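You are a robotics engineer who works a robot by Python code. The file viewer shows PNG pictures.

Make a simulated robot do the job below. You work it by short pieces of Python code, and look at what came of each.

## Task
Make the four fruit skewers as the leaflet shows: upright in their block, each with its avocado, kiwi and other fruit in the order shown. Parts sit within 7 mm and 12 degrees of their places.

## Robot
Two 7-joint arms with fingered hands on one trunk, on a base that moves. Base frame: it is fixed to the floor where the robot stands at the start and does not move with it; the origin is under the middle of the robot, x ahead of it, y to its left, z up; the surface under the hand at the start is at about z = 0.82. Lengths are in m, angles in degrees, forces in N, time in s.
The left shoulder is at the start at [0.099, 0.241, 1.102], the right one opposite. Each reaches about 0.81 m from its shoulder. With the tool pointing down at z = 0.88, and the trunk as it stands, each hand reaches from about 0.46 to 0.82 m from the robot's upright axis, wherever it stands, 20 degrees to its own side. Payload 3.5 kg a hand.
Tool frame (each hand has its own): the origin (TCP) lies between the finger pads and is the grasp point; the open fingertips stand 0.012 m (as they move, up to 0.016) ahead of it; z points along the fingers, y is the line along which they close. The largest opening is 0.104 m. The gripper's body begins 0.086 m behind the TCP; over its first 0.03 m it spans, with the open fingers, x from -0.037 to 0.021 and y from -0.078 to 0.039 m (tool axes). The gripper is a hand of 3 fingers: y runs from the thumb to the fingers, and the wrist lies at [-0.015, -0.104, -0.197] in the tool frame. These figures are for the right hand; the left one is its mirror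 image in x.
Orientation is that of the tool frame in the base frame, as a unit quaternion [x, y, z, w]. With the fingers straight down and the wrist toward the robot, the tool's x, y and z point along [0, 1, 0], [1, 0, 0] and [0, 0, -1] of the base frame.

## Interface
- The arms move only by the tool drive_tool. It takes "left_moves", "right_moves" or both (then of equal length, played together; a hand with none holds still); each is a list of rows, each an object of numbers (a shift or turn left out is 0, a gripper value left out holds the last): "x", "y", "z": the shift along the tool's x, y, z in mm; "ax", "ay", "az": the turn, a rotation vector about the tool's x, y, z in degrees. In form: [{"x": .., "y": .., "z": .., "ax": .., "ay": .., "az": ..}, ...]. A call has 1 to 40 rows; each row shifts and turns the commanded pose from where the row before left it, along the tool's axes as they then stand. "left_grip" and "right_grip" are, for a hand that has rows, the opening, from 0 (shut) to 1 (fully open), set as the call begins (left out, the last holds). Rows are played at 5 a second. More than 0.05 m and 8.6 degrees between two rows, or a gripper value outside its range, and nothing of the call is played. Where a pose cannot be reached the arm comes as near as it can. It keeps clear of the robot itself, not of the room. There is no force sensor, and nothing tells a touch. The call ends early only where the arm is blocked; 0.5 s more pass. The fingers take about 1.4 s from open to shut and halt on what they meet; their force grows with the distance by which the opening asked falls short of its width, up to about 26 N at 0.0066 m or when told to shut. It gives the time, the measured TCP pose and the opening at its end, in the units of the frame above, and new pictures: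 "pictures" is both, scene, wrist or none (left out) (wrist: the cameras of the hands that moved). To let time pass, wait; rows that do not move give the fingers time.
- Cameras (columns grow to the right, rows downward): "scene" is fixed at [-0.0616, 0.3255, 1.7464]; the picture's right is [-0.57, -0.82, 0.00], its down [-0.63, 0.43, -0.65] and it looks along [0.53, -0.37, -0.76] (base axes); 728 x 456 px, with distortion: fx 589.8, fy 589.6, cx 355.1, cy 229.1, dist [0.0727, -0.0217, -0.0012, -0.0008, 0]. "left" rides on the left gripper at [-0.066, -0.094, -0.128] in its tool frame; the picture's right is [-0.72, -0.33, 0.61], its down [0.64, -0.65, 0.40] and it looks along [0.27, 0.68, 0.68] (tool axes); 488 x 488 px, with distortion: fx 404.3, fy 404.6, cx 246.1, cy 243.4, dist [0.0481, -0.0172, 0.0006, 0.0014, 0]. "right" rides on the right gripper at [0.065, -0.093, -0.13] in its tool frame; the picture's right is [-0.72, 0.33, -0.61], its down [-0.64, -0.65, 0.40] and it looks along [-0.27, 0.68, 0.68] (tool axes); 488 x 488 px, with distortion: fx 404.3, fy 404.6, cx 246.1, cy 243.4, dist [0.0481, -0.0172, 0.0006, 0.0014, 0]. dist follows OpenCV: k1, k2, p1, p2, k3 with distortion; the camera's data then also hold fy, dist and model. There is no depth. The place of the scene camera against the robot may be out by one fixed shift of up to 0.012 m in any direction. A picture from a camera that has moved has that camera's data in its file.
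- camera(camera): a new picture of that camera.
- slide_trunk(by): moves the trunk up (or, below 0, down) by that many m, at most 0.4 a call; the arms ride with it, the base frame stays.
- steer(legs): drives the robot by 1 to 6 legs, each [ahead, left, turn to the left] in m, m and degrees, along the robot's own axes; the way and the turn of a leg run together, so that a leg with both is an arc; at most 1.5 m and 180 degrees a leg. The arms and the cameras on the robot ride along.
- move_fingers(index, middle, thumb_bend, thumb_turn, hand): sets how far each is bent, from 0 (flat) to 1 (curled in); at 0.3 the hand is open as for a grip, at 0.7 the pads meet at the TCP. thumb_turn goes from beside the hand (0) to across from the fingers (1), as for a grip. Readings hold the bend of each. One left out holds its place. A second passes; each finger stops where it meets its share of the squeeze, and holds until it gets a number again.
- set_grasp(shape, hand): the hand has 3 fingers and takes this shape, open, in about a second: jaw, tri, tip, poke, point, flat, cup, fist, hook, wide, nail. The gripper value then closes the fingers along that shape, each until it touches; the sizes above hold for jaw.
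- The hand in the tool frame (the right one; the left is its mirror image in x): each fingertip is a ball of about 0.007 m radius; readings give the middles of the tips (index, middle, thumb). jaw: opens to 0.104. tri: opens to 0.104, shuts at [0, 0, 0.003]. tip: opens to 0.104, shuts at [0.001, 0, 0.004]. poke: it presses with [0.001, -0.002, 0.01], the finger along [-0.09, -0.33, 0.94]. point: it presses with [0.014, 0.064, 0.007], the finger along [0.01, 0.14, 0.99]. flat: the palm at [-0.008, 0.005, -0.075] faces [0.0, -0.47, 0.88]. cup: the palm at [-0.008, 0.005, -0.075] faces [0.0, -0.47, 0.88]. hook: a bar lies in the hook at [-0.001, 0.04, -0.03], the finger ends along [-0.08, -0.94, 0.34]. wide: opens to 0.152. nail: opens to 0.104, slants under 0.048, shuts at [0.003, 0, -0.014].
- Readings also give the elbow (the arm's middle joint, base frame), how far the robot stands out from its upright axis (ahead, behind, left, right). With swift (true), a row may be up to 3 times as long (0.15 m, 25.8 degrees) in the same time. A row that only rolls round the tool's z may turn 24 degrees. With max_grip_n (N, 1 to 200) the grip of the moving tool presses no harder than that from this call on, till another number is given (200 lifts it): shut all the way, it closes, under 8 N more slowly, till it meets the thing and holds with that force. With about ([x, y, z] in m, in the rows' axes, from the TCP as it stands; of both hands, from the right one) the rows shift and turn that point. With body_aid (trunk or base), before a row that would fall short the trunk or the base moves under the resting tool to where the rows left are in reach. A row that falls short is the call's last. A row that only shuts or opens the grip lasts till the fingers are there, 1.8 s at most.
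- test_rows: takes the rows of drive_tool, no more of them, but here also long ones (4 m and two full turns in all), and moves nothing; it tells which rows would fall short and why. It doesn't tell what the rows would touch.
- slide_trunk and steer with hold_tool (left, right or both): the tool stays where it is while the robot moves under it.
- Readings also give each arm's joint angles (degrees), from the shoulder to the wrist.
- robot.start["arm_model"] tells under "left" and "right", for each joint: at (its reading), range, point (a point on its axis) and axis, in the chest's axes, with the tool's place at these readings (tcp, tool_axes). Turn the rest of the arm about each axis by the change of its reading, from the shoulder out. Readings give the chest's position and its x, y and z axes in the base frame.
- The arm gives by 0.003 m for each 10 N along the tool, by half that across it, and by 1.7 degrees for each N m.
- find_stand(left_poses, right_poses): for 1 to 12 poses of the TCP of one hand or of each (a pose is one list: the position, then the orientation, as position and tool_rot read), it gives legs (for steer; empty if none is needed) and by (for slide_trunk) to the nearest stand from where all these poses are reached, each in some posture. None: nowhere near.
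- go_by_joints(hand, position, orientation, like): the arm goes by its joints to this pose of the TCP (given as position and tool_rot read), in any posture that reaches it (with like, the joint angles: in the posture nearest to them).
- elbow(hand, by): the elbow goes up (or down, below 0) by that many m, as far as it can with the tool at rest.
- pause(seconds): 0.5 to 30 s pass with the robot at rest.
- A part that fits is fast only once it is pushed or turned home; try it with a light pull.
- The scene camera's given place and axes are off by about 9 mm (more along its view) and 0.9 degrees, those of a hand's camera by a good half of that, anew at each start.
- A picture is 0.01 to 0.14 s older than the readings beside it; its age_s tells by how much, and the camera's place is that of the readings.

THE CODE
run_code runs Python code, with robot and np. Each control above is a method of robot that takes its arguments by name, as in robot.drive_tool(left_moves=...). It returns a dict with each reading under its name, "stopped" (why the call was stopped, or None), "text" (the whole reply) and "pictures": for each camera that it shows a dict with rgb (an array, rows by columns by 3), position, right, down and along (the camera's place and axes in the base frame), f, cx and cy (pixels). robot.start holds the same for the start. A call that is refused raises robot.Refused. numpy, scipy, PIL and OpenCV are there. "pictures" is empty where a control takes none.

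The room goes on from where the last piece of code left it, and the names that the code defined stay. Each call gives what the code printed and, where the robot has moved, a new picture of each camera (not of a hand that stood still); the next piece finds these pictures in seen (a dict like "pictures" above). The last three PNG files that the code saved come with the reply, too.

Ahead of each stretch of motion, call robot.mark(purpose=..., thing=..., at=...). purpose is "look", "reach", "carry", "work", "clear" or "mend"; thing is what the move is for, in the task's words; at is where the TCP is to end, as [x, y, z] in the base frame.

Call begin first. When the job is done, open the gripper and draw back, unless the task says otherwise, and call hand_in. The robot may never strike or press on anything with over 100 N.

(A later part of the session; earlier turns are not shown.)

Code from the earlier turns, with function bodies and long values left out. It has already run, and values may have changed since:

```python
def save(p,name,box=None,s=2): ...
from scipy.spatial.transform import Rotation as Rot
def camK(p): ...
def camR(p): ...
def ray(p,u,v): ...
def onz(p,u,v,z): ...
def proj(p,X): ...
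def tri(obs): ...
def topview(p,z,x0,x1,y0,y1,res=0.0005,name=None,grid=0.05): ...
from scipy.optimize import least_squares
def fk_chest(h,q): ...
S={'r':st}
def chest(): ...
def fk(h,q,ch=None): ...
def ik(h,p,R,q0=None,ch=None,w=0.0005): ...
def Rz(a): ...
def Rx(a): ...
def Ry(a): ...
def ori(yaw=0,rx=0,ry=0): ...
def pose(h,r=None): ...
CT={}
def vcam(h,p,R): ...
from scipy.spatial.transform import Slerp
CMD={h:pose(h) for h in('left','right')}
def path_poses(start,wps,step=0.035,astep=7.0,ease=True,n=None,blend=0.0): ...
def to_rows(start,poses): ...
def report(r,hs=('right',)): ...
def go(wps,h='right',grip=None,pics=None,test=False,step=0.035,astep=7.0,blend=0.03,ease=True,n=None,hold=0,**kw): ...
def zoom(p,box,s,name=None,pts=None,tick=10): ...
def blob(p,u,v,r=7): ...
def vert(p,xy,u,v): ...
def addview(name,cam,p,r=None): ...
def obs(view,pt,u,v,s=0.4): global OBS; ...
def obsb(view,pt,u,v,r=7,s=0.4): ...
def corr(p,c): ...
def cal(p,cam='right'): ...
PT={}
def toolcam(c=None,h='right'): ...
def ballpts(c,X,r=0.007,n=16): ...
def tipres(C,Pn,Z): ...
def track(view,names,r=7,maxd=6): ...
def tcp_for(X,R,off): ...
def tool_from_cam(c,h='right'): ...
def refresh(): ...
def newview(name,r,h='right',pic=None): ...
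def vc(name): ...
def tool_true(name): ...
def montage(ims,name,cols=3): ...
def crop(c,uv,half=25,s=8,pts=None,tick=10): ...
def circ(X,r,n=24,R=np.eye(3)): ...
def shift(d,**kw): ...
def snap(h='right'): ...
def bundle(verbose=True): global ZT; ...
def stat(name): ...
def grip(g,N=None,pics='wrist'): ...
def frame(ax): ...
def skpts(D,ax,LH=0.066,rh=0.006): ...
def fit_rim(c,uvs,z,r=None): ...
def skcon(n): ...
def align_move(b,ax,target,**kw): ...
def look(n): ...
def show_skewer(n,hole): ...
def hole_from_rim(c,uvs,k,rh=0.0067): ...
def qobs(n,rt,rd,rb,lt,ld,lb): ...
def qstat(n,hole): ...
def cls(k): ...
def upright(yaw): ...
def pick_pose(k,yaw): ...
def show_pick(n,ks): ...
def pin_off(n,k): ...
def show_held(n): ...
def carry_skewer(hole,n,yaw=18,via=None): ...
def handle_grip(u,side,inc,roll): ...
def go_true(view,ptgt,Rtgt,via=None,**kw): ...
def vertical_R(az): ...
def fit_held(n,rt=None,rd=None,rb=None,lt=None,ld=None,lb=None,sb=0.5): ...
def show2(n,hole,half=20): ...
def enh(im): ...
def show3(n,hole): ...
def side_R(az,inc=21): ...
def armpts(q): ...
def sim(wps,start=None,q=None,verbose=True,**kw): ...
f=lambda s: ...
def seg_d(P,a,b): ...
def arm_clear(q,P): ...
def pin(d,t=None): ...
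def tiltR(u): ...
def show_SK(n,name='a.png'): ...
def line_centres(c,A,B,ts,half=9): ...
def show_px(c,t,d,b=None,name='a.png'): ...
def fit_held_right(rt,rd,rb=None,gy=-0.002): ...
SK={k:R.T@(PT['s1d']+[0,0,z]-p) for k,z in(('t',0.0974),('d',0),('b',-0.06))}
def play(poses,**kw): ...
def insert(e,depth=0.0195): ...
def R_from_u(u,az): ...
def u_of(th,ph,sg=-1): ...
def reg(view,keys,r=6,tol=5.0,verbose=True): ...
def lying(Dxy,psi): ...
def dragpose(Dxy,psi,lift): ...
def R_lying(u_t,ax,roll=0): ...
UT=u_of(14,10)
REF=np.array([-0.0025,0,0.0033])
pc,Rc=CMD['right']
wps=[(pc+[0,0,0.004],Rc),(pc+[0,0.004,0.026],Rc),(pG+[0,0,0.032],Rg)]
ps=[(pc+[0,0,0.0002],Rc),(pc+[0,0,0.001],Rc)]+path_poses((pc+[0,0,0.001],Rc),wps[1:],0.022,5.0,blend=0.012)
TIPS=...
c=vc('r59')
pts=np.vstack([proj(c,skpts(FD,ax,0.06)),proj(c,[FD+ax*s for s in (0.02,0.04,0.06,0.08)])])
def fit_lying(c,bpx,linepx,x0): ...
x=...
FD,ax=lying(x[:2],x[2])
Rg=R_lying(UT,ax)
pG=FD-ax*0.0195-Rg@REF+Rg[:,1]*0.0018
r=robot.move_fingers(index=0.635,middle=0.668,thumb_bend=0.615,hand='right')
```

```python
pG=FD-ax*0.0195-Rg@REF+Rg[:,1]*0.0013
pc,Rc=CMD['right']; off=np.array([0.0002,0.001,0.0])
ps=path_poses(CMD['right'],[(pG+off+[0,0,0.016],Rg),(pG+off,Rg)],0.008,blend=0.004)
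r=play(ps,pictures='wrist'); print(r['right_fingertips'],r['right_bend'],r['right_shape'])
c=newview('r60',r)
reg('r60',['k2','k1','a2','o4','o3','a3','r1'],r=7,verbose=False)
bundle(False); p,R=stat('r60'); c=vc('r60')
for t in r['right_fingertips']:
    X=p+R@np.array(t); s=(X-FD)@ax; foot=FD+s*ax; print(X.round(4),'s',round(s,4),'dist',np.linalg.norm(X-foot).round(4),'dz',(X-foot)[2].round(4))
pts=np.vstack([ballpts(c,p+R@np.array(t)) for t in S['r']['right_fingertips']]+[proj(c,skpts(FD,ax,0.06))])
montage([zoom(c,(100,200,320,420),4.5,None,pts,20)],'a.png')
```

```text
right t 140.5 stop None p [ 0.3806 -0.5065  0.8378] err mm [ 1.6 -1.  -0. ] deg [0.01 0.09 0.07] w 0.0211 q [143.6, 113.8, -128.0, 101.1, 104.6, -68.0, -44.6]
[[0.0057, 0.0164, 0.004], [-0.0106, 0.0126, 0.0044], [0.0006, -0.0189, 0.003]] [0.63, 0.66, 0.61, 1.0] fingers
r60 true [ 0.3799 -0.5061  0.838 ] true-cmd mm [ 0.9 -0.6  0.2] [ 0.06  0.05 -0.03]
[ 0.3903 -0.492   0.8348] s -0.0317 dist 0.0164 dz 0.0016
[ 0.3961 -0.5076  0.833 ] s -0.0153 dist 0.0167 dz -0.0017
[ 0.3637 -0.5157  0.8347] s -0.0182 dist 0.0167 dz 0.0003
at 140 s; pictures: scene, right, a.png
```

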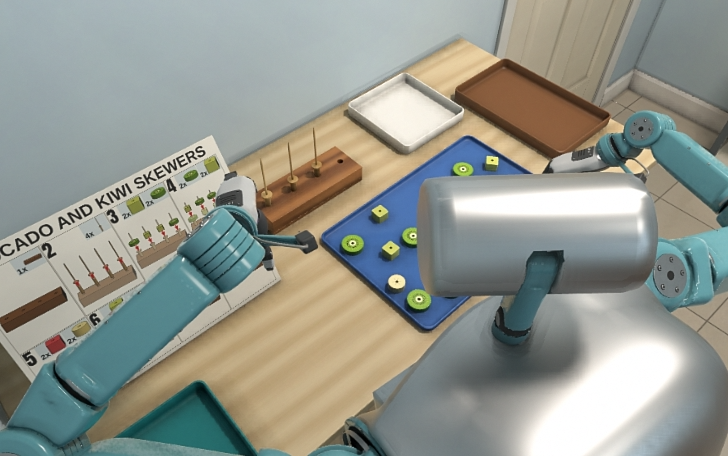

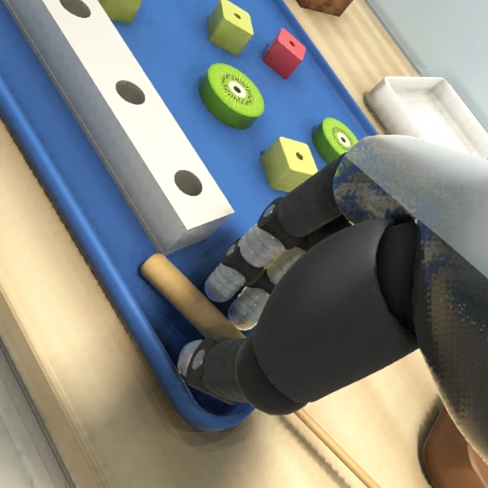

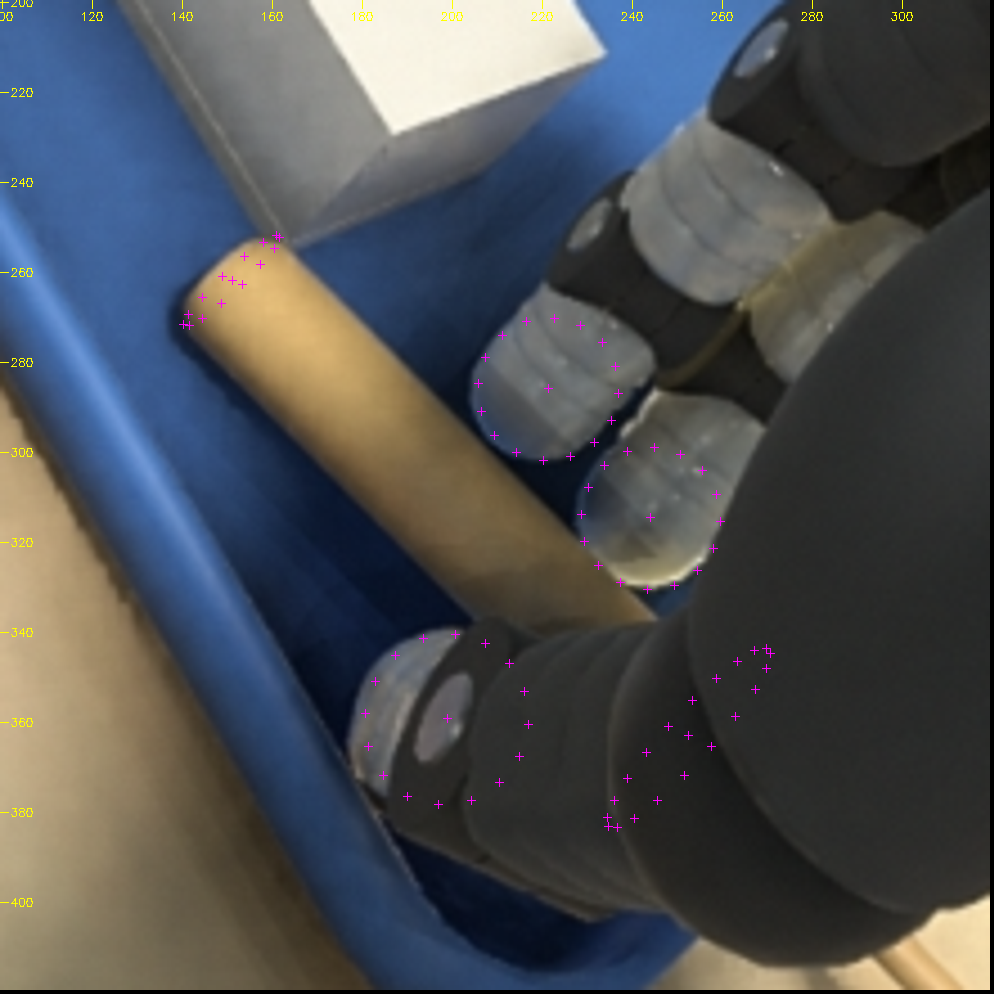

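```python
pc,Rc=CMD['right']
r=play([(pc+[0,0,-0.0005],Rc)],max_grip_n=2.5)
r=robot.move_fingers(index=0.664,middle=0.697,thumb_bend=0.68,hand='right'); S['r']=r; report(r); print(r['right_fingertips'],r['right_bend'])
```

```text
right t 141.0 stop None p [ 0.3806 -0.5063  0.8379] err mm [ 1.6 -0.8  0.6] deg [0.01 0.09 0.07] w 0.0209 q [143.6, 113.8, -128.0, 101.1, 104.6, -68.0, -44.6]
right t 142.3 stop None p [ 0.3805 -0.5063  0.8379] err mm [ 1.5 -0.8  0.6] deg [0.16 0.14 0.07] w 0.0166 q [143.6, 113.8, -127.9, 101.2, 104.6, -68.1, -44.6]
[[0.006, 0.0133, 0.0041], [-0.0115, 0.0097, 0.004], [-0.0014, -0.0177, 0.0024]] [0.65, 0.68, 0.62, 1.0]
at 142 s; pictures: scene, right
```

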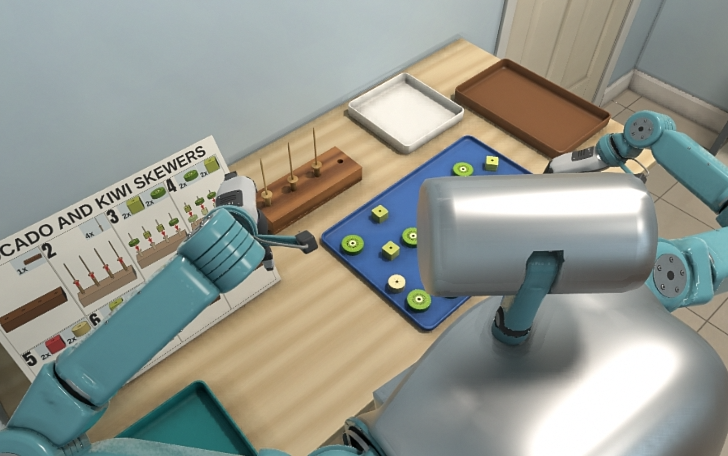

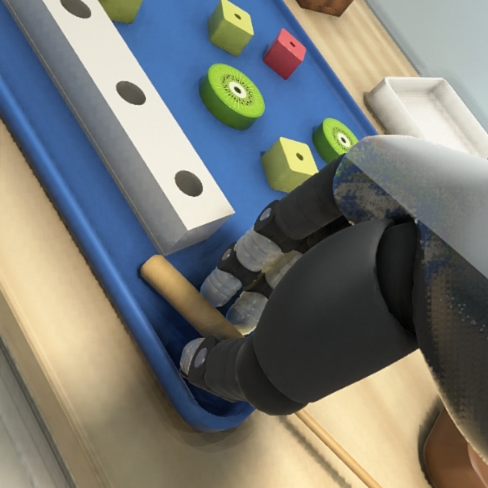

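```python
r=robot.pause(seconds=1.0); S['r']=r; report(r); print(r['right_fingertips'],r['right_bend'])
c=newview('r61',r,'right',snap('right'))
montage([zoom(vc('r60'),(130,240,290,410),5,None,None,20),zoom(c,(130,240,290,410),5,None,None,20)],'a.png')
```

```text
right t 143.4 stop None p [ 0.3805 -0.5063  0.838 ] err mm [ 1.5 -0.8  0.7] deg [0.16 0.14 0.07] w 0.016 q [143.6, 113.8, -127.9, 101.2, 104.6, -68.1, -44.6]
[[0.006, 0.0133, 0.0041], [-0.0106, 0.0088, 0.0036], [-0.0014, -0.0177, 0.0024]] [0.65, 0.69, 0.62, 1.0]
at 143 s; pictures: scene, a.png
```

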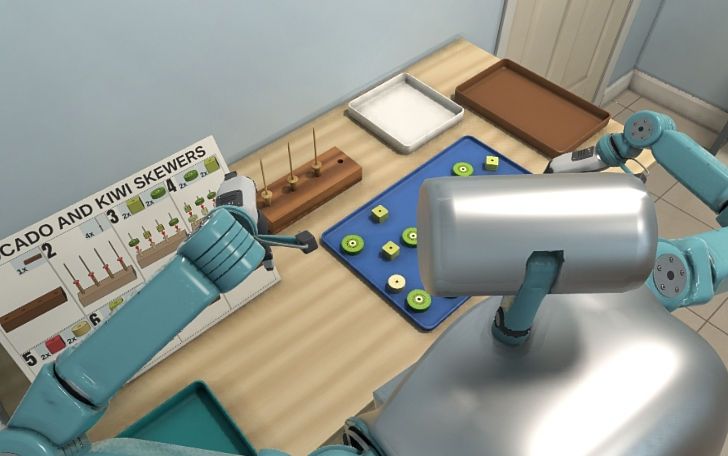

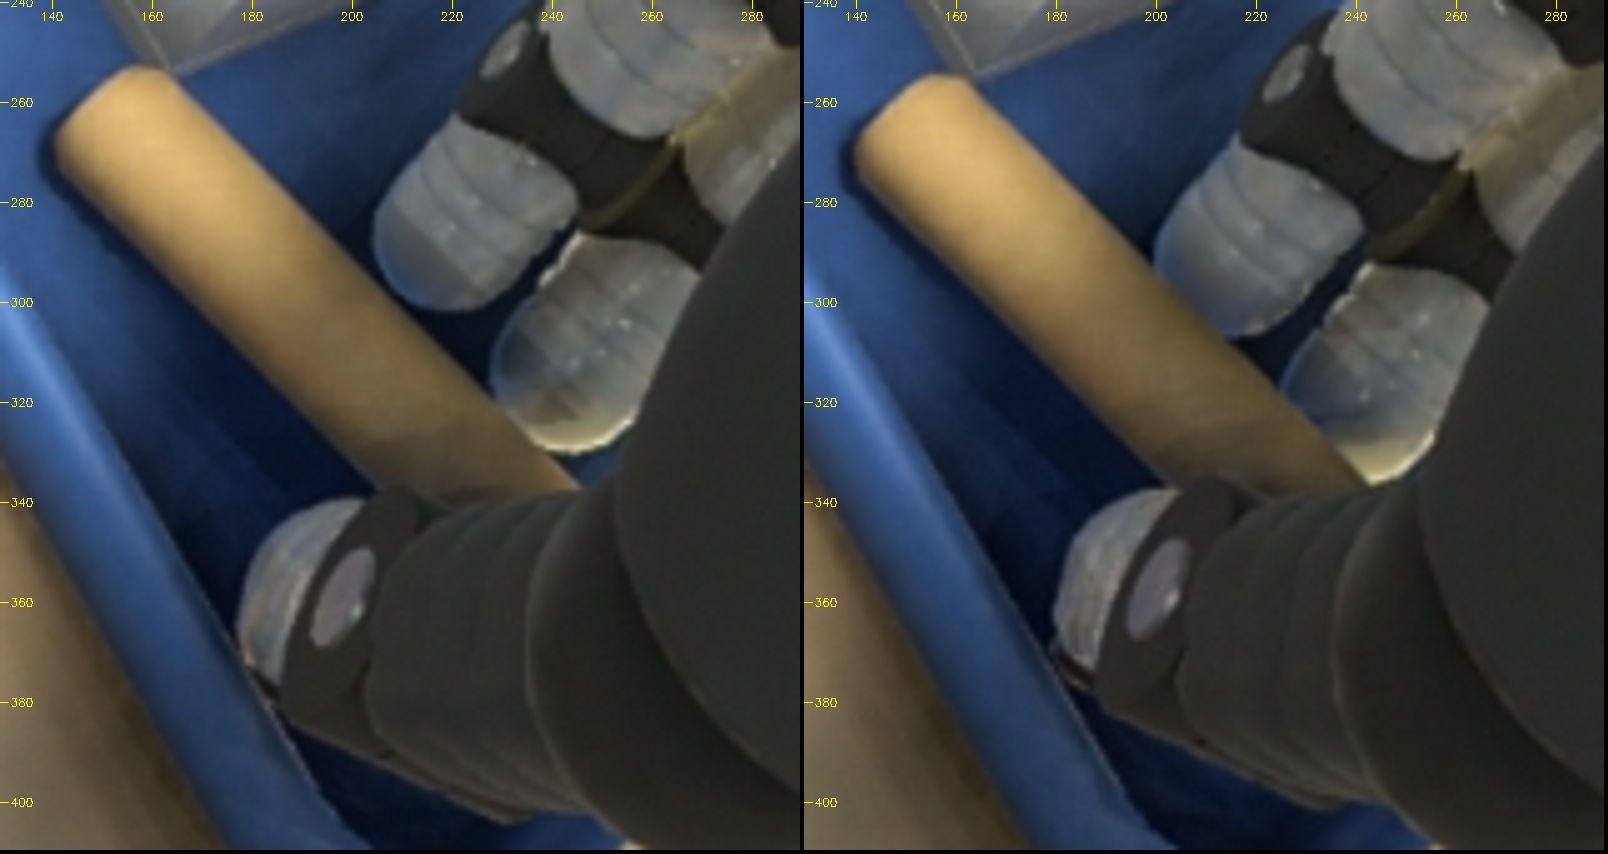

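```python
r=robot.move_fingers(index=0.684,middle=0.715,hand='right'); S['r']=r; report(r); print(r['right_fingertips'],r['right_bend'])
c=newview('r62',r,'right',snap('right'))
montage([zoom(vc('r61'),(130,240,290,410),5,None,None,20),zoom(c,(130,240,290,410),5,None,None,20)],'a.png')
```

```text
right t 144.4 stop None p [ 0.3805 -0.5063  0.8379] err mm [ 1.5 -0.8  0.6] deg [0.16 0.14 0.07] w 0.0148 q [143.6, 113.8, -127.9, 101.2, 104.6, -68.1, -44.6]
[[0.0061, 0.01, 0.0044], [-0.0107, 0.0053, 0.0023], [-0.0004, -0.0189, 0.0029]] [0.67, 0.71, 0.62, 1.0]
at 144 s; pictures: scene, a.png
```

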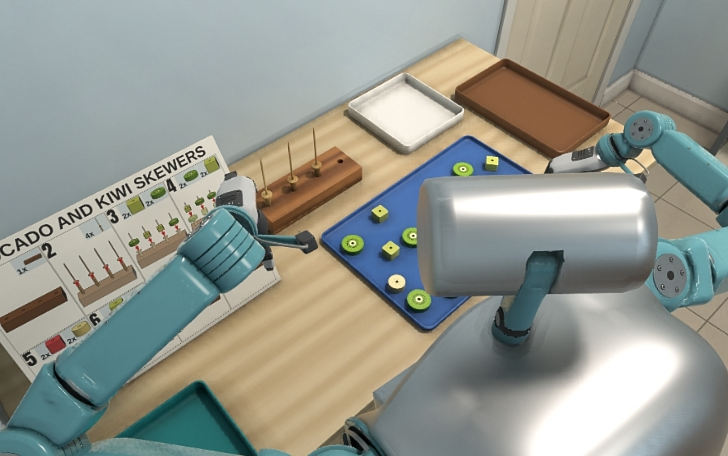

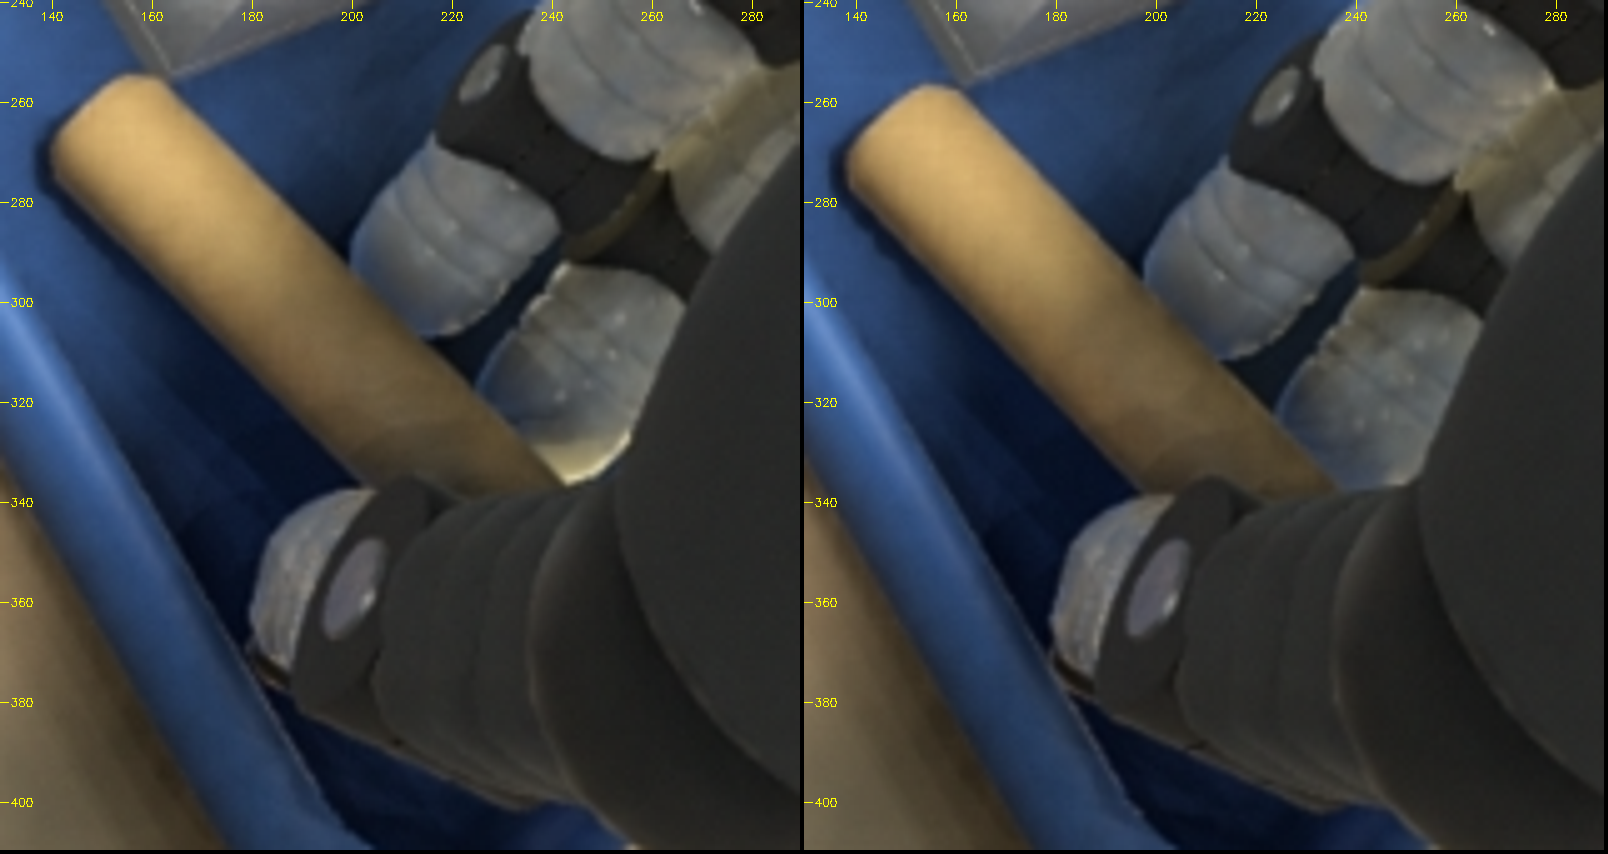

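```python
p0,R0=CMD['right']
robot.mark(purpose='mend',thing='fourth skewer (lift it by the handle)',at=(p0+[0,0,0.016]).round(4).tolist())
r=play([(p0+[0,0,z],R0) for z in (0.001,0.0025,0.005,0.009,0.013,0.016)],pictures='wrist')
print(r['right_fingertips'],r['right_bend'])
c=newview('r63',r)
montage([zoom(vc('r62'),(120,230,400,488),3,None,None,20),zoom(c,(120,230,400,488),3,None,None,20)],'a.png')
```

```text
right t 146.1 stop None p [ 0.3782 -0.5069  0.8531] err mm [-0.8 -1.4 -0.2] deg [0.16 0.14 0.07] w 0.0147 q [143.0, 113.5, -125.0, 101.8, 105.0, -70.1, -43.2]
[[0.0061, 0.01, 0.0044], [-0.0107, 0.0053, 0.0023], [-0.0004, -0.0189, 0.0029]] [0.67, 0.71, 0.63, 1.0]
at 146 s; pictures: scene, right, a.png
```

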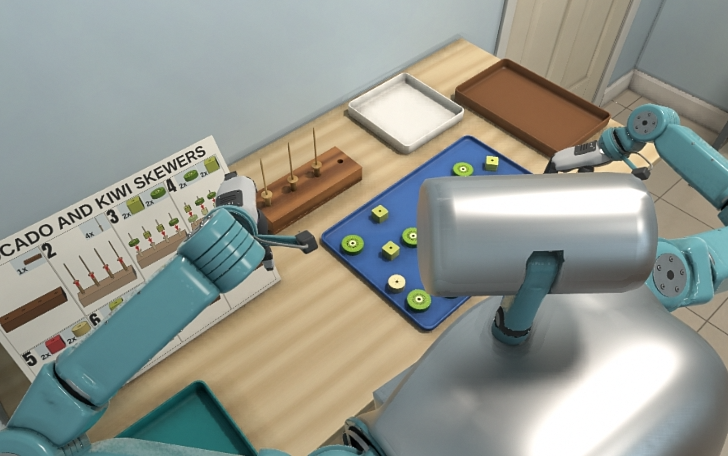

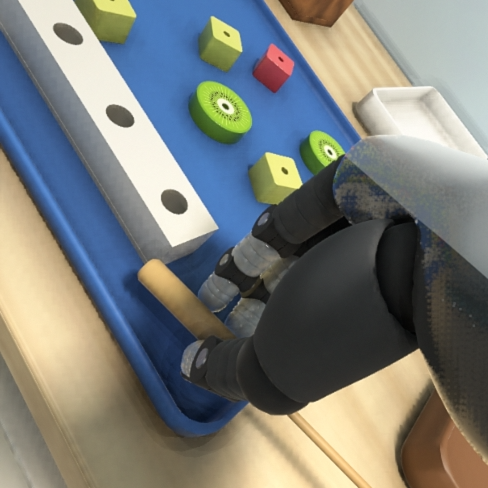

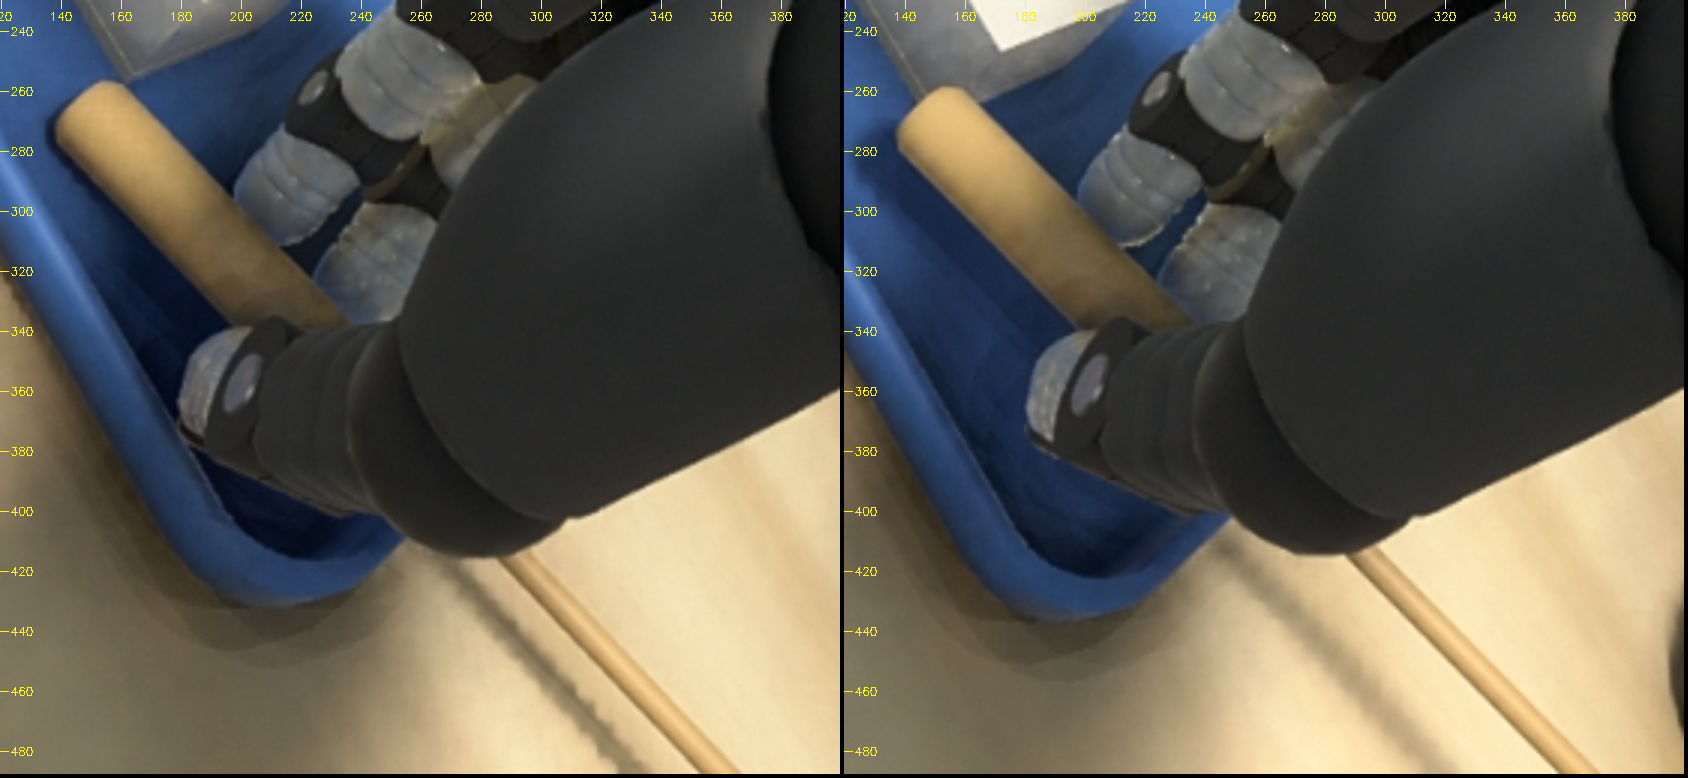

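```python
reg('r62',['k2','a2','o4','o3','a3','r1'],r=7,verbose=False); reg('r63',['k2','a2','o4','o3','a3','r1'],r=7,verbose=False)
bundle(False); p,R=stat('r62'); c=vc('r62')
x=fit_lying(c,(147.7,267.3),[np.array(q,float) for q in [(360,487),(292.5,416),(205,323)]],[0.3845,-0.528,18.3])
D,u=lying(x[:2],x[2]); SK.update(t=R.T@(D+0.0974*u-p),d=R.T@(D-p),b=R.T@(D-0.06*u-p)); print(SK,R.T@u)
def plan_check(wps,step=0.035,astep=7.0,blend=0.04,every=2):
    out=sim(wps,verbose=False,step=step,astep=astep,blend=blend); ps=path_poses(CMD['right'],wps,step,astep,True,None,blend)
    pins=np.vstack([PT['h%d'%i]+np.outer(np.linspace(0,0.128,9),[0,0,1]) for i in (1,2,3)])
    for k,((pp,q,pts,ep),(_,RR)) in enumerate(zip(out,ps)):
        if k%every==0 or k==len(ps)-1:
            print(k,pp.round(3),np.round(q).astype(int),'elb',pts[3].round(2),'wz',pts[5][2].round(3),'camz',(pp+RR@CT['right'][0])[2].round(3),'b',(pp+RR@SK['b']).round(3),'tz',(pp+RR@SK['t'])[2].round(3),'clr',round(arm_clear(q,pins),3),round(ep,1))
    return ps
Rv=vertical_R(10); pV=PT['h4']+[0,0,0.012]-Rv@SK['b']; print(pV)
p0,R0=CMD['right']
sl=Slerp([0,1],Rot.from_matrix([R0,Rv])); print(np.degrees(Rot.from_matrix(R0.T@Rv).magnitude()))
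wps=[(p0+[0.005,0.003,0.04],R0),(np.array([0.50,-0.40,0.95]),sl(0.4).as_matrix()),(pV+[-0.05,-0.03,0.03],Rv),(pV,Rv)]
ps=plan_check(wps,0.025,5.0)
```

```text
r62 true [ 0.3798 -0.5059  0.8381] true-cmd mm [ 0.8 -0.4  0.7] [0.09 0.05 0.01]
[ 0.382  -0.5292 18.2538] [ 0.7 -0.7  0.3  0.1 -1.4]
{'t': array([-0.1133, -0.0361, -0.017 ]), 'd': array([-0.0208, -0.0109,  0.    ]), 'b': array([0.0362, 0.0045, 0.0106])} [-0.9501 -0.2579 -0.1753]
[ 0.7209 -0.1963  0.9091]
112.24136143118646
0 [ 0.381 -0.505  0.866] [ 143  113 -123  102  105  -71  -42] elb [ 0.04 -0.53  1.03] wz 1.058 camz 0.998 b [ 0.364 -0.471  0.858] tz 0.872 clr 0.479 0.0
2 [ 0.394 -0.494  0.896] [ 144  111 -120  105  105  -73  -40] elb [ 0.04 -0.53  1.03] wz 1.088 camz 1.023 b [ 0.376 -0.461  0.887] tz 0.908 clr 0.464 0.0
4 [ 0.421 -0.47   0.911] [ 146  109 -122  110  104  -67  -43] elb [ 0.05 -0.53  1.04] wz 1.098 camz 1.024 b [ 0.401 -0.44   0.897] tz 0.936 clr 0.431 0.0
6 [ 0.446 -0.448  0.924] [ 147  107 -124  113  103  -61  -47] elb [ 0.06 -0.54  1.05] wz 1.104 camz 1.021 b [ 0.426 -0.421  0.906] tz 0.962 clr 0.401 0.0
8 [ 0.472 -0.425  0.936] [ 148  103 -127  115  102  -54  -51] elb [ 0.08 -0.54  1.06] wz 1.108 camz 1.018 b [ 0.451 -0.402  0.914] tz 0.988 clr 0.373 0.0
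10 [ 0.497 -0.402  0.947] [ 149   99 -130  117  101  -47  -56] elb [ 0.09 -0.54  1.07] wz 1.108 camz 1.012 b [ 0.478 -0.383  0.92 ] tz 1.012 clr 0.344 0.0
12 [ 0.522 -0.377  0.949] [ 147   94 -133  118  101  -37  -62] elb [ 0.11 -0.54  1.09] wz 1.099 camz 0.999 b [ 0.505 -0.362  0.919] tz 1.026 clr 0.315 0.0
14 [ 0.547 -0.352  0.947] [ 144   88 -136  117  101  -26  -69] elb [ 0.13 -0.54  1.11] wz 1.085 camz 0.982 b [ 0.532 -0.34   0.914] tz 1.036 clr 0.285 0.0
16 [ 0.572 -0.326  0.945] [ 139   81 -136  116  105  -16  -80] elb [ 0.16 -0.54  1.12] wz 1.07 camz 0.967 b [ 0.56  -0.318  0.91 ] tz 1.045 clr 0.256 0.0
18 [ 0.598 -0.301  0.944] [ 128   76 -129  113  113  -10  -96] elb [ 0.19 -0.53  1.13] wz 1.056 camz 0.953 b [ 0.589 -0.297  0.907] tz 1.051 clr 0.226 0.0
20 [ 0.623 -0.275  0.942] [ 112   72 -113  109  121   -8 -115] elb [ 0.22 -0.52  1.11] wz 1.041 camz 0.941 b [ 0.618 -0.274  0.904] tz 1.056 clr 0.196 0.0
22 [ 0.648 -0.25   0.941] [  97   67  -97  103  127  -11 -133] elb [ 0.24 -0.51  1.08] wz 1.027 camz 0.931 b [ 0.648 -0.252  0.903] tz 1.059 clr 0.166 0.0
24 [ 0.677 -0.224  0.934] [  86   60  -84   95  131  -15 -149] elb [ 0.27 -0.49  1.05] wz 1.01 camz 0.919 b [ 0.682 -0.228  0.896] tz 1.054 clr 0.132 0.0
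26 [ 0.711 -0.202  0.915] [  83   51  -81   85  132  -16 -153] elb [ 0.3  -0.46  1.03] wz 0.991 camz 0.9 b [ 0.716 -0.206  0.877] tz 1.035 clr 0.091 0.0
27 [ 0.721 -0.196  0.909] [  82   49  -80   82  133  -17 -154] elb [ 0.31 -0.45  1.03] wz 0.985 camz 0.894 b [ 0.726 -0.201  0.872] tz 1.029 clr 0.081 0.0
at 146 s; pictures: none, as the robot has not moved
```

```python
for az in (-10,0):
    Rv=vertical_R(az); pV=PT['h4']+[0,0,0.012]-Rv@SK['b']
    sl=Slerp([0,1],Rot.from_matrix([R0,Rv]))
    wps=[(p0+[0.005,0.003,0.035],R0),(np.array([0.50,-0.40,0.94]),sl(0.4).as_matrix()),(pV+[-0.05,-0.03,0.025],Rv),(pV,Rv)]
    print('az',az); ps=plan_check(wps,0.025,5.0,every=4)
    go(wps+[(pV-[0,0,0.028],Rv)],test=True,step=0.025,astep=5.0)
print(vc('l42')['position'])
```

```text
az -10
0 [ 0.381 -0.504  0.865] [ 143  113 -123  102  105  -71  -42] elb [ 0.04 -0.53  1.03] wz 1.058 camz 0.998 b [ 0.364 -0.471  0.858] tz 0.872 clr 0.479 0.0
4 [ 0.426 -0.465  0.907] [ 145  108 -122  112  100  -65  -39] elb [ 0.06 -0.54  1.04] wz 1.097 camz 1.02 b [ 0.408 -0.436  0.892] tz 0.937 clr 0.421 0.0
8 [ 0.482 -0.416  0.932] [ 146  100 -127  120   90  -51  -39] elb [ 0.09 -0.54  1.07] wz 1.108 camz 1.015 b [ 0.463 -0.394  0.907] tz 0.991 clr 0.353 0.0
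12 [ 0.537 -0.363  0.939] [ 142   88 -132  124   71  -34  -31] elb [ 0.14 -0.54  1.11] wz 1.093 camz 0.99 b [ 0.521 -0.348  0.907] tz 1.025 clr 0.285 0.0
16 [ 0.592 -0.307  0.937] [ 127   74 -126  122   34  -25   -8] elb [ 0.2  -0.53  1.13] wz 1.061 camz 0.957 b [ 0.582 -0.301  0.9  ] tz 1.043 clr 0.217 0.0
20 [ 0.647 -0.251  0.935] [ 110   62 -114  114    7  -25    0] elb [ 0.26 -0.5   1.11] wz 1.026 camz 0.93 b [ 0.646 -0.254  0.897] tz 1.053 clr 0.152 0.0
24 [ 0.713 -0.201  0.914] [ 100   48 -107   97   -6  -22    2] elb [ 0.32 -0.45  1.08] wz 0.99 camz 0.899 b [ 0.716 -0.206  0.876] tz 1.034 clr 0.074 0.0
25 [ 0.723 -0.195  0.909] [  99   45 -107   94   -6  -21    3] elb [ 0.33 -0.44  1.08] wz 0.985 camz 0.894 b [ 0.726 -0.201  0.872] tz 1.029 clr 0.063 0.0
every row is in reach
right fingertips at the last pose, as now bent (base frame): [[0.726, -0.187, 0.872], [0.727, -0.187, 0.89], [0.723, -0.213, 0.887]]
az 0
0 [ 0.381 -0.504  0.865] [ 143  113 -123  102  105  -71  -42] elb [ 0.04 -0.53  1.03] wz 1.058 camz 0.998 b [ 0.364 -0.471  0.858] tz 0.872 clr 0.479 0.0
4 [ 0.424 -0.467  0.906] [ 146  109 -123  111  102  -65  -42] elb [ 0.05 -0.54  1.04] wz 1.094 camz 1.019 b [ 0.405 -0.437  0.892] tz 0.934 clr 0.425 0.0
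8 [ 0.477 -0.42   0.93 ] [ 147  102 -127  118   96  -52  -46] elb [ 0.08 -0.54  1.06] wz 1.104 camz 1.012 b [ 0.458 -0.397  0.906] tz 0.986 clr 0.362 0.0
12 [ 0.53  -0.37   0.939] [ 144   92 -133  121   86  -33  -48] elb [ 0.12 -0.54  1.1 ] wz 1.091 camz 0.989 b [ 0.513 -0.355  0.908] tz 1.021 clr 0.3 0.0
16 [ 0.582 -0.317  0.937] [ 133   78 -132  119   59  -16  -34] elb [ 0.18 -0.53  1.13] wz 1.062 camz 0.958 b [ 0.571 -0.31   0.901] tz 1.04 clr 0.237 0.0
20 [ 0.634 -0.264  0.935] [ 109   68 -111  112   28  -11  -23] elb [ 0.24 -0.51  1.11] wz 1.032 camz 0.933 b [ 0.631 -0.264  0.897] tz 1.052 clr 0.175 0.0
24 [ 0.693 -0.212  0.923] [  96   55 -100   98   16   -6  -26] elb [ 0.29 -0.47  1.07] wz 0.999 camz 0.908 b [ 0.698 -0.218  0.886] tz 1.043 clr 0.105 0.0
26 [ 0.722 -0.195  0.909] [ 94  48 -99  89  15  -5 -26] elb [ 0.32 -0.45  1.06] wz 0.985 camz 0.894 b [ 0.726 -0.201  0.872] tz 1.029 clr 0.072 0.0
every row is in reach
right fingertips at the last pose, as now bent (base frame): [[0.724, -0.187, 0.873], [0.725, -0.187, 0.89], [0.725, -0.213, 0.887]]
[0.3301 0.1294 1.2132]
at 146 s; pictures: scene
```

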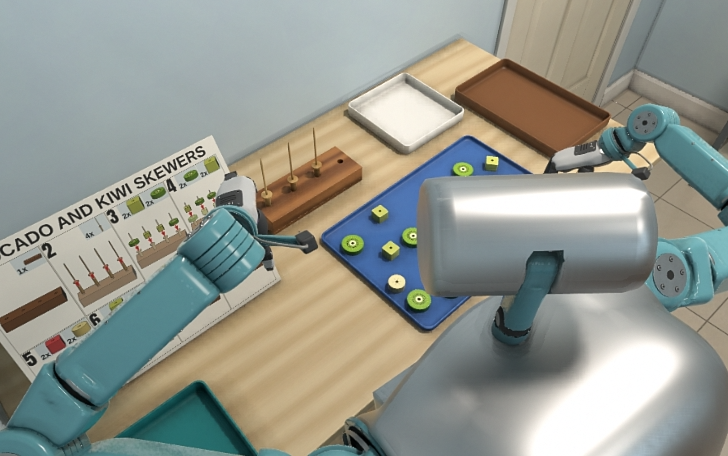

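```python
Rv=vertical_R(-10); pV=PT['h4']+[0,0,0.013]-Rv@SK['b']
sl=Slerp([0,1],Rot.from_matrix([R0,Rv]))
wps=[(p0+[0.005,0.003,0.035],R0),(np.array([0.50,-0.40,0.94]),sl(0.4).as_matrix()),(pV+[-0.05,-0.03,0.025],Rv),(pV,Rv)]
robot.mark(purpose='carry',thing='fourth skewer to the block',at=pV.round(4).tolist())
r=play(path_poses(CMD['right'],wps,0.025,5.0,blend=0.04)); print(r['right_fingertips'],r['right_bend'])
c,cl=look(64)
```

```text
right t 151.9 stop None p [ 0.7213 -0.1934  0.91  ] err mm [-1.4  1.5 -0.1] deg [-0.03 -0.08  0.04] w 0.0147 q [96.8, 46.0, -103.7, 94.0, -3.6, -20.9, -1.5]
[[0.0061, 0.01, 0.0044], [-0.0107, 0.0053, 0.0023], [-0.0013, -0.0186, 0.0029]] [0.67, 0.71, 0.63, 1.0]
at 152 s; pictures: scene, right
```

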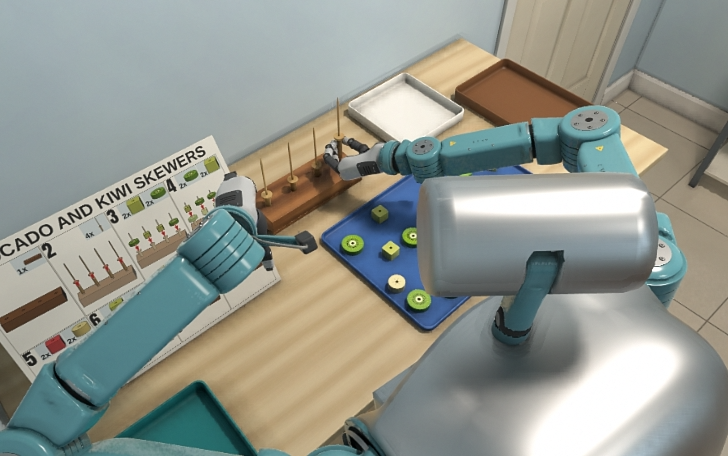

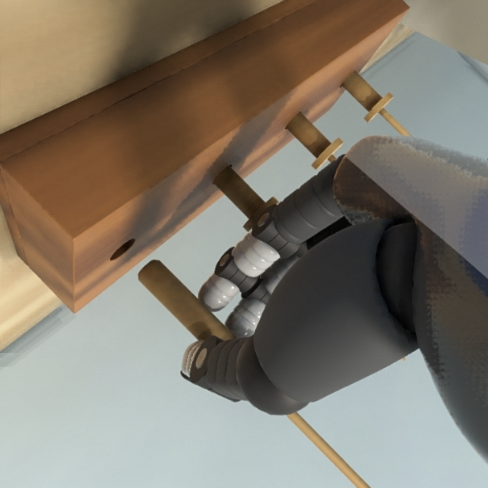

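```python
c,cl=vc('r64'),vc('l64'); p,R=tool_true('r64'); t,d,b=[p+R@SK[k] for k in 'tdb']
pl=proj(cl,np.array([t,d,b,PT['h4'],PT['t3'],PT['d3'],PT['t2'],PT['d2'],PT['t1'],PT['d1']])); print(pl.round(1))
pr=proj(c,np.array([t,d,b,PT['h4'],PT['h3'],PT['d3'],PT['d2'],PT['d1'],PT['hB']])); print(pr.round(1))
u0,v0=pl[:,0].min(),pl[:,1].min()
zoom(cl,(int(u0)-20,int(v0)-20,int(pl[:,0].max())+30,int(pl[:,1].max())+30),6,'a.png',pl,10)
montage([enh(zoom(c,(60,205,190,335),7,None,np.vstack([pr,proj(c,circ(PT['h4'],0.0067,16))]),10)),enh(zoom(c,(280,60,410,190),7,None,pr,10))],'b.png')
```

```text
[[398.4  70.6]
 [425.2 139.7]
 [439.7 176.2]
 [442.9 182.9]
 [377.  135.7]
 [405.4 197.4]
 [342.6 170.6]
 [375.5 230.9]
 [304.9 208.2]
 [342.  266.6]]
[[423.7 553.3]
 [249.4 371. ]
 [148.3 266.6]
 [121.6 247.4]
 [221.5 172.3]
 [262.6 215.7]
 [329.7 153.8]
 [380.4 107.6]
 [ 71.7 237.7]]
at 152 s; pictures: a.png, b.png
```

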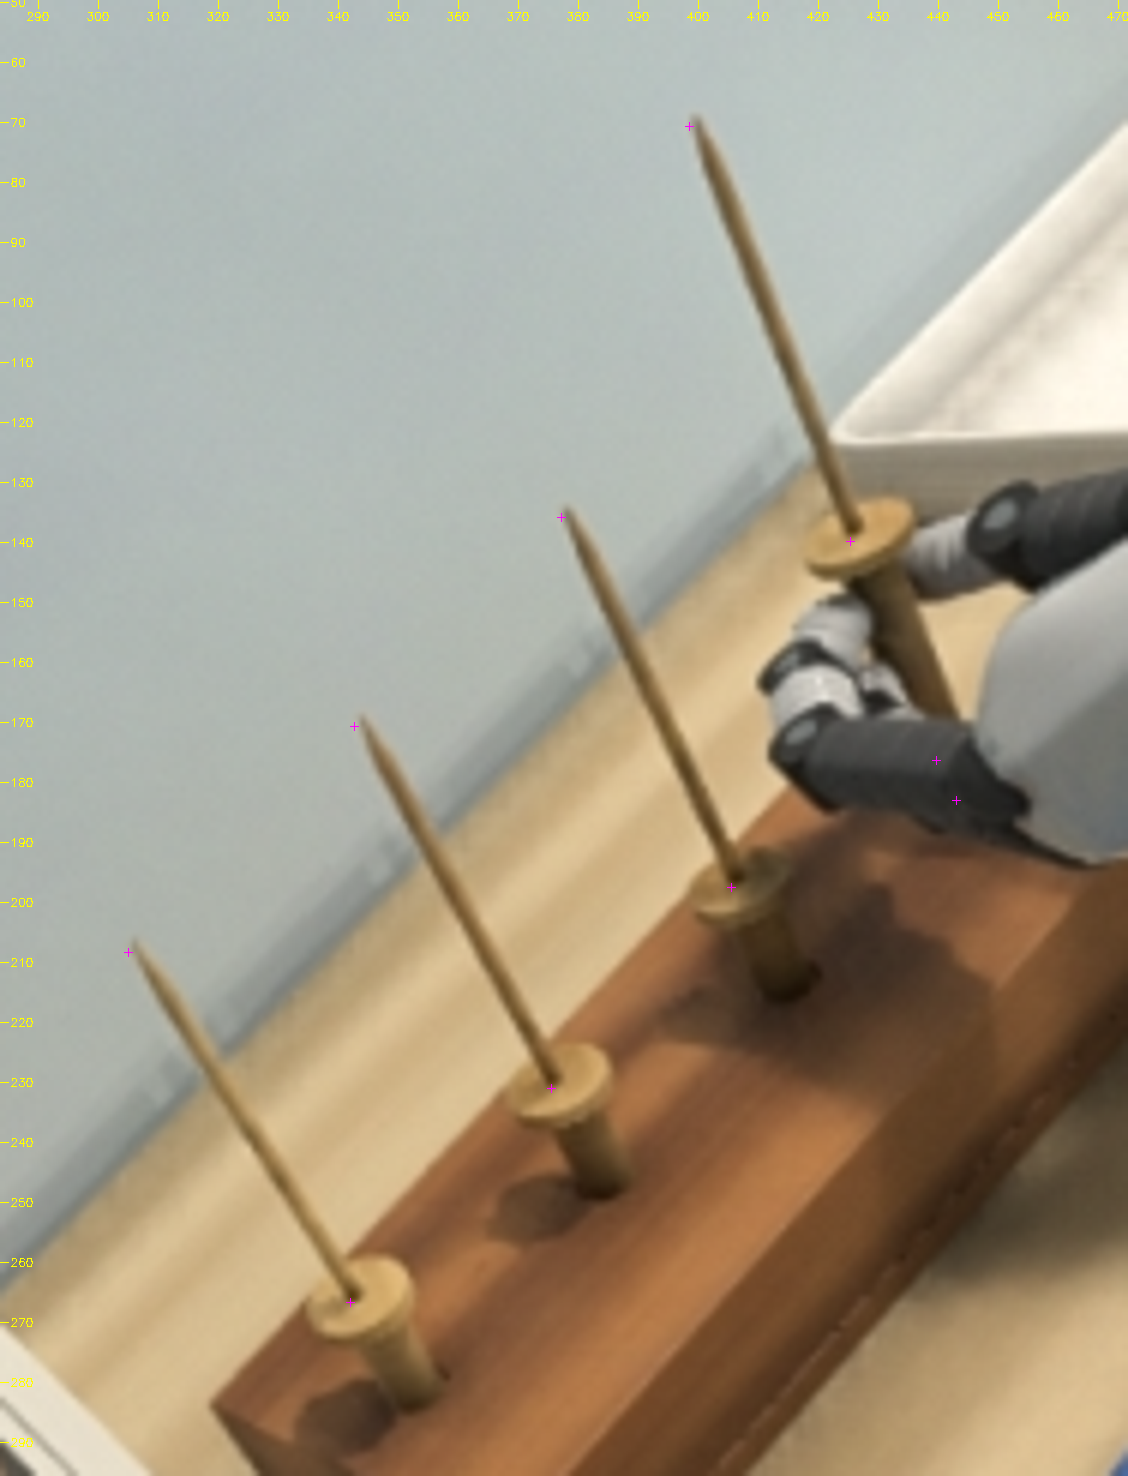

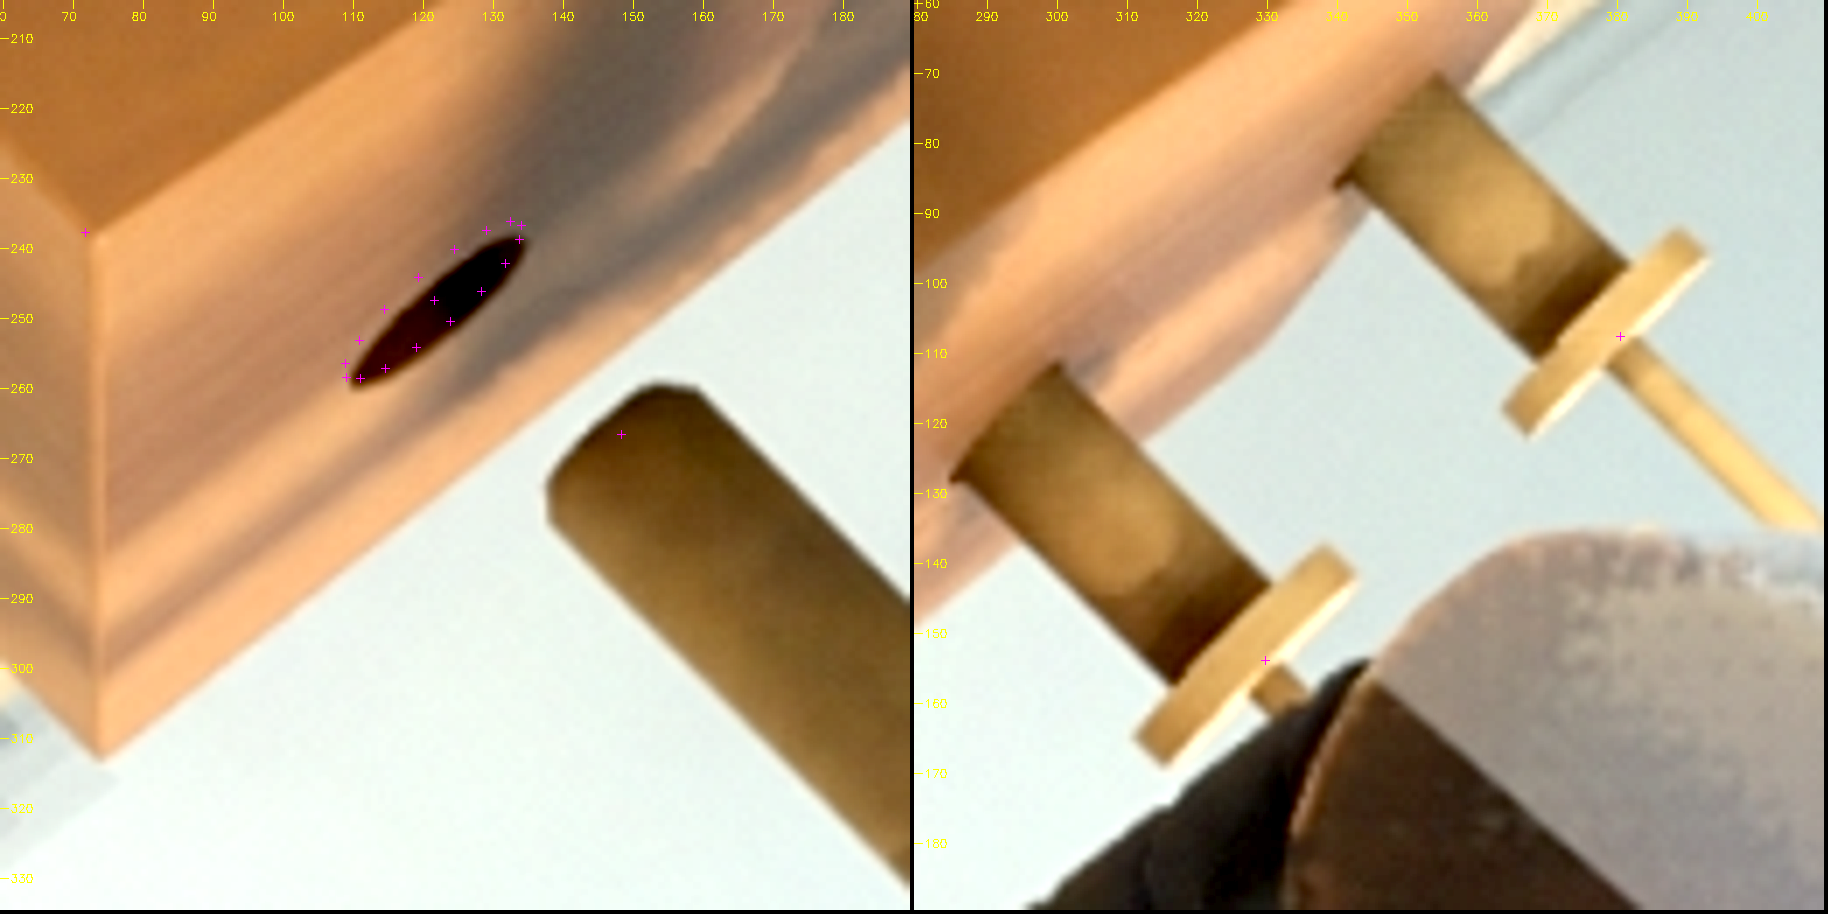

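```python
for k,uv in dict(h4=(122.4,249.2),hB=(73.3,238.8),d1=(380.2,109.0),d2=(329.3,154.8)).items(): obs('r64',k,*uv,0.5)
for k,uv in dict(t1=(305.9,206.7),t2=(343.7,169.1),t3=(378.0,134.3),d1=(342.7,265.3),d2=(376.2,229.6),d3=(406.3,196.2)).items(): obs('l64',k,*uv,0.5)
bundle(); p,R=stat('r64'); c,cl=vc('r64'),vc('l64')
def linedist(c,A,B,q):
    L=proj(c,A+np.outer(np.linspace(0,1,300),B-A)); i=min(np.argmin(np.linalg.norm(L-q,axis=1)),298); d=L[i+1]-L[i]; d/=np.linalg.norm(d); return d[0]*(q-L[i])[1]-d[1]*(q-L[i])[0]
def fit_sk(n,rb,rline,lt,ld):
    c,cl=vc('r%s'%n),vc('l%s'%n); p,R=tool_true('r%s'%n); D0_=p+R@SK['d']; u0=R@(SK['t']-SK['b']); u0/=np.linalg.norm(u0); F=frame(u0)
    def pts(x):
        u=u0+F[:,0]*x[3]+F[:,1]*x[4]; u=u/np.linalg.norm(u); D=D0_+x[:3]; return D+0.0974*u,D,D-0.060*u
    def f(x):
        t,d,b=pts(x); o=[x[:3]/0.003,(proj(c,b)-rb)/0.7,(proj(cl,t)-lt)/0.5,(proj(cl,d)-ld)/0.4,[linedist(c,b,d+0.8*(t-d),np.array(q,float))/0.6 for q in rline]]
        return np.concatenate(o)
    s=least_squares(f,np.zeros(5),x_scale=0.001); t,d,b=pts(s.x); SK.update(t=R.T@(t-p),d=R.T@(d-p),b=R.T@(b-p))
    u=(t-b)/np.linalg.norm(t-b); print('res',np.round(s.fun,1),'tilt',np.degrees(u[:2]),'b-h4 mm',(b-PT['h4'])*1000,'sd',np.sqrt(np.diag(np.linalg.inv(s.jac.T@s.jac)))*1000); return b,u,p
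t,d,b=[p+R@SK[k] for k in 'tdb']
lc=line_centres(c,d,t,[0.36,0.45,0.55,0.62],half=12); print([(m.round(1),round(e,1),w) for m,e,w in lc])
b,u,p=fit_sk(64,(144.6,266.3),[m for m,_,_ in lc]+[(148.65,269.5),(189.5,311.2)],(399.5,69.3),(426.0,138.0))
```

```text
right [6.6 1.9 1.2] [-0.1   0.35 -0.38] +- [0.3 0.3 0.4] [0.04 0.05 0.04]
{'a': 0.8448, 'b': 0.8407, 'h': 0.8598, 'k': 0.8369, 'o': 0.8498, 'r': 0.8449, 'sd': 0.8901, 'st': 0.9877, 'zd': 0.8897, 'zt': 0.9872} cost 106.1 n 469
big [('r16', 'q16b', [1.6, -1.4]), ('r18', 'q18b', [1.5, -0.7]), ('r25', 'q24t', [-2.3, -1.4]), ('r30', 'q30t', [4.9, 0.8]), ('r6', 's2t', [-0.4, -1.0])]
r64 true [ 0.7211 -0.1928  0.9103] true-cmd mm [-1.6  2.   0.2] [-0.03 -0.05  0.1 ]
[(array([311., 434.]), np.float64(-0.9), np.float64(9.75)), (array([326.7, 450. ]), np.float64(-1.1), np.float64(9.75)), (array([344.4, 468. ]), np.float64(-1.5), np.float64(10.0)), (array([356.9, 480.6]), np.float64(-1.9), np.float64(9.75))]
res [ 0.1 -0.  -0.2  1.9  1.4  0.2  2.   1.5  2.3 -0.1 -0.1 -0.2 -0.4 -0.6  0.2] tilt [-0.4228  0.645 ] b-h4 mm [-1.0431  1.2937 12.4517] sd [0.4397 0.2109 0.262  6.8665 3.4232]
at 152 s; pictures: none, as the robot has not moved
```

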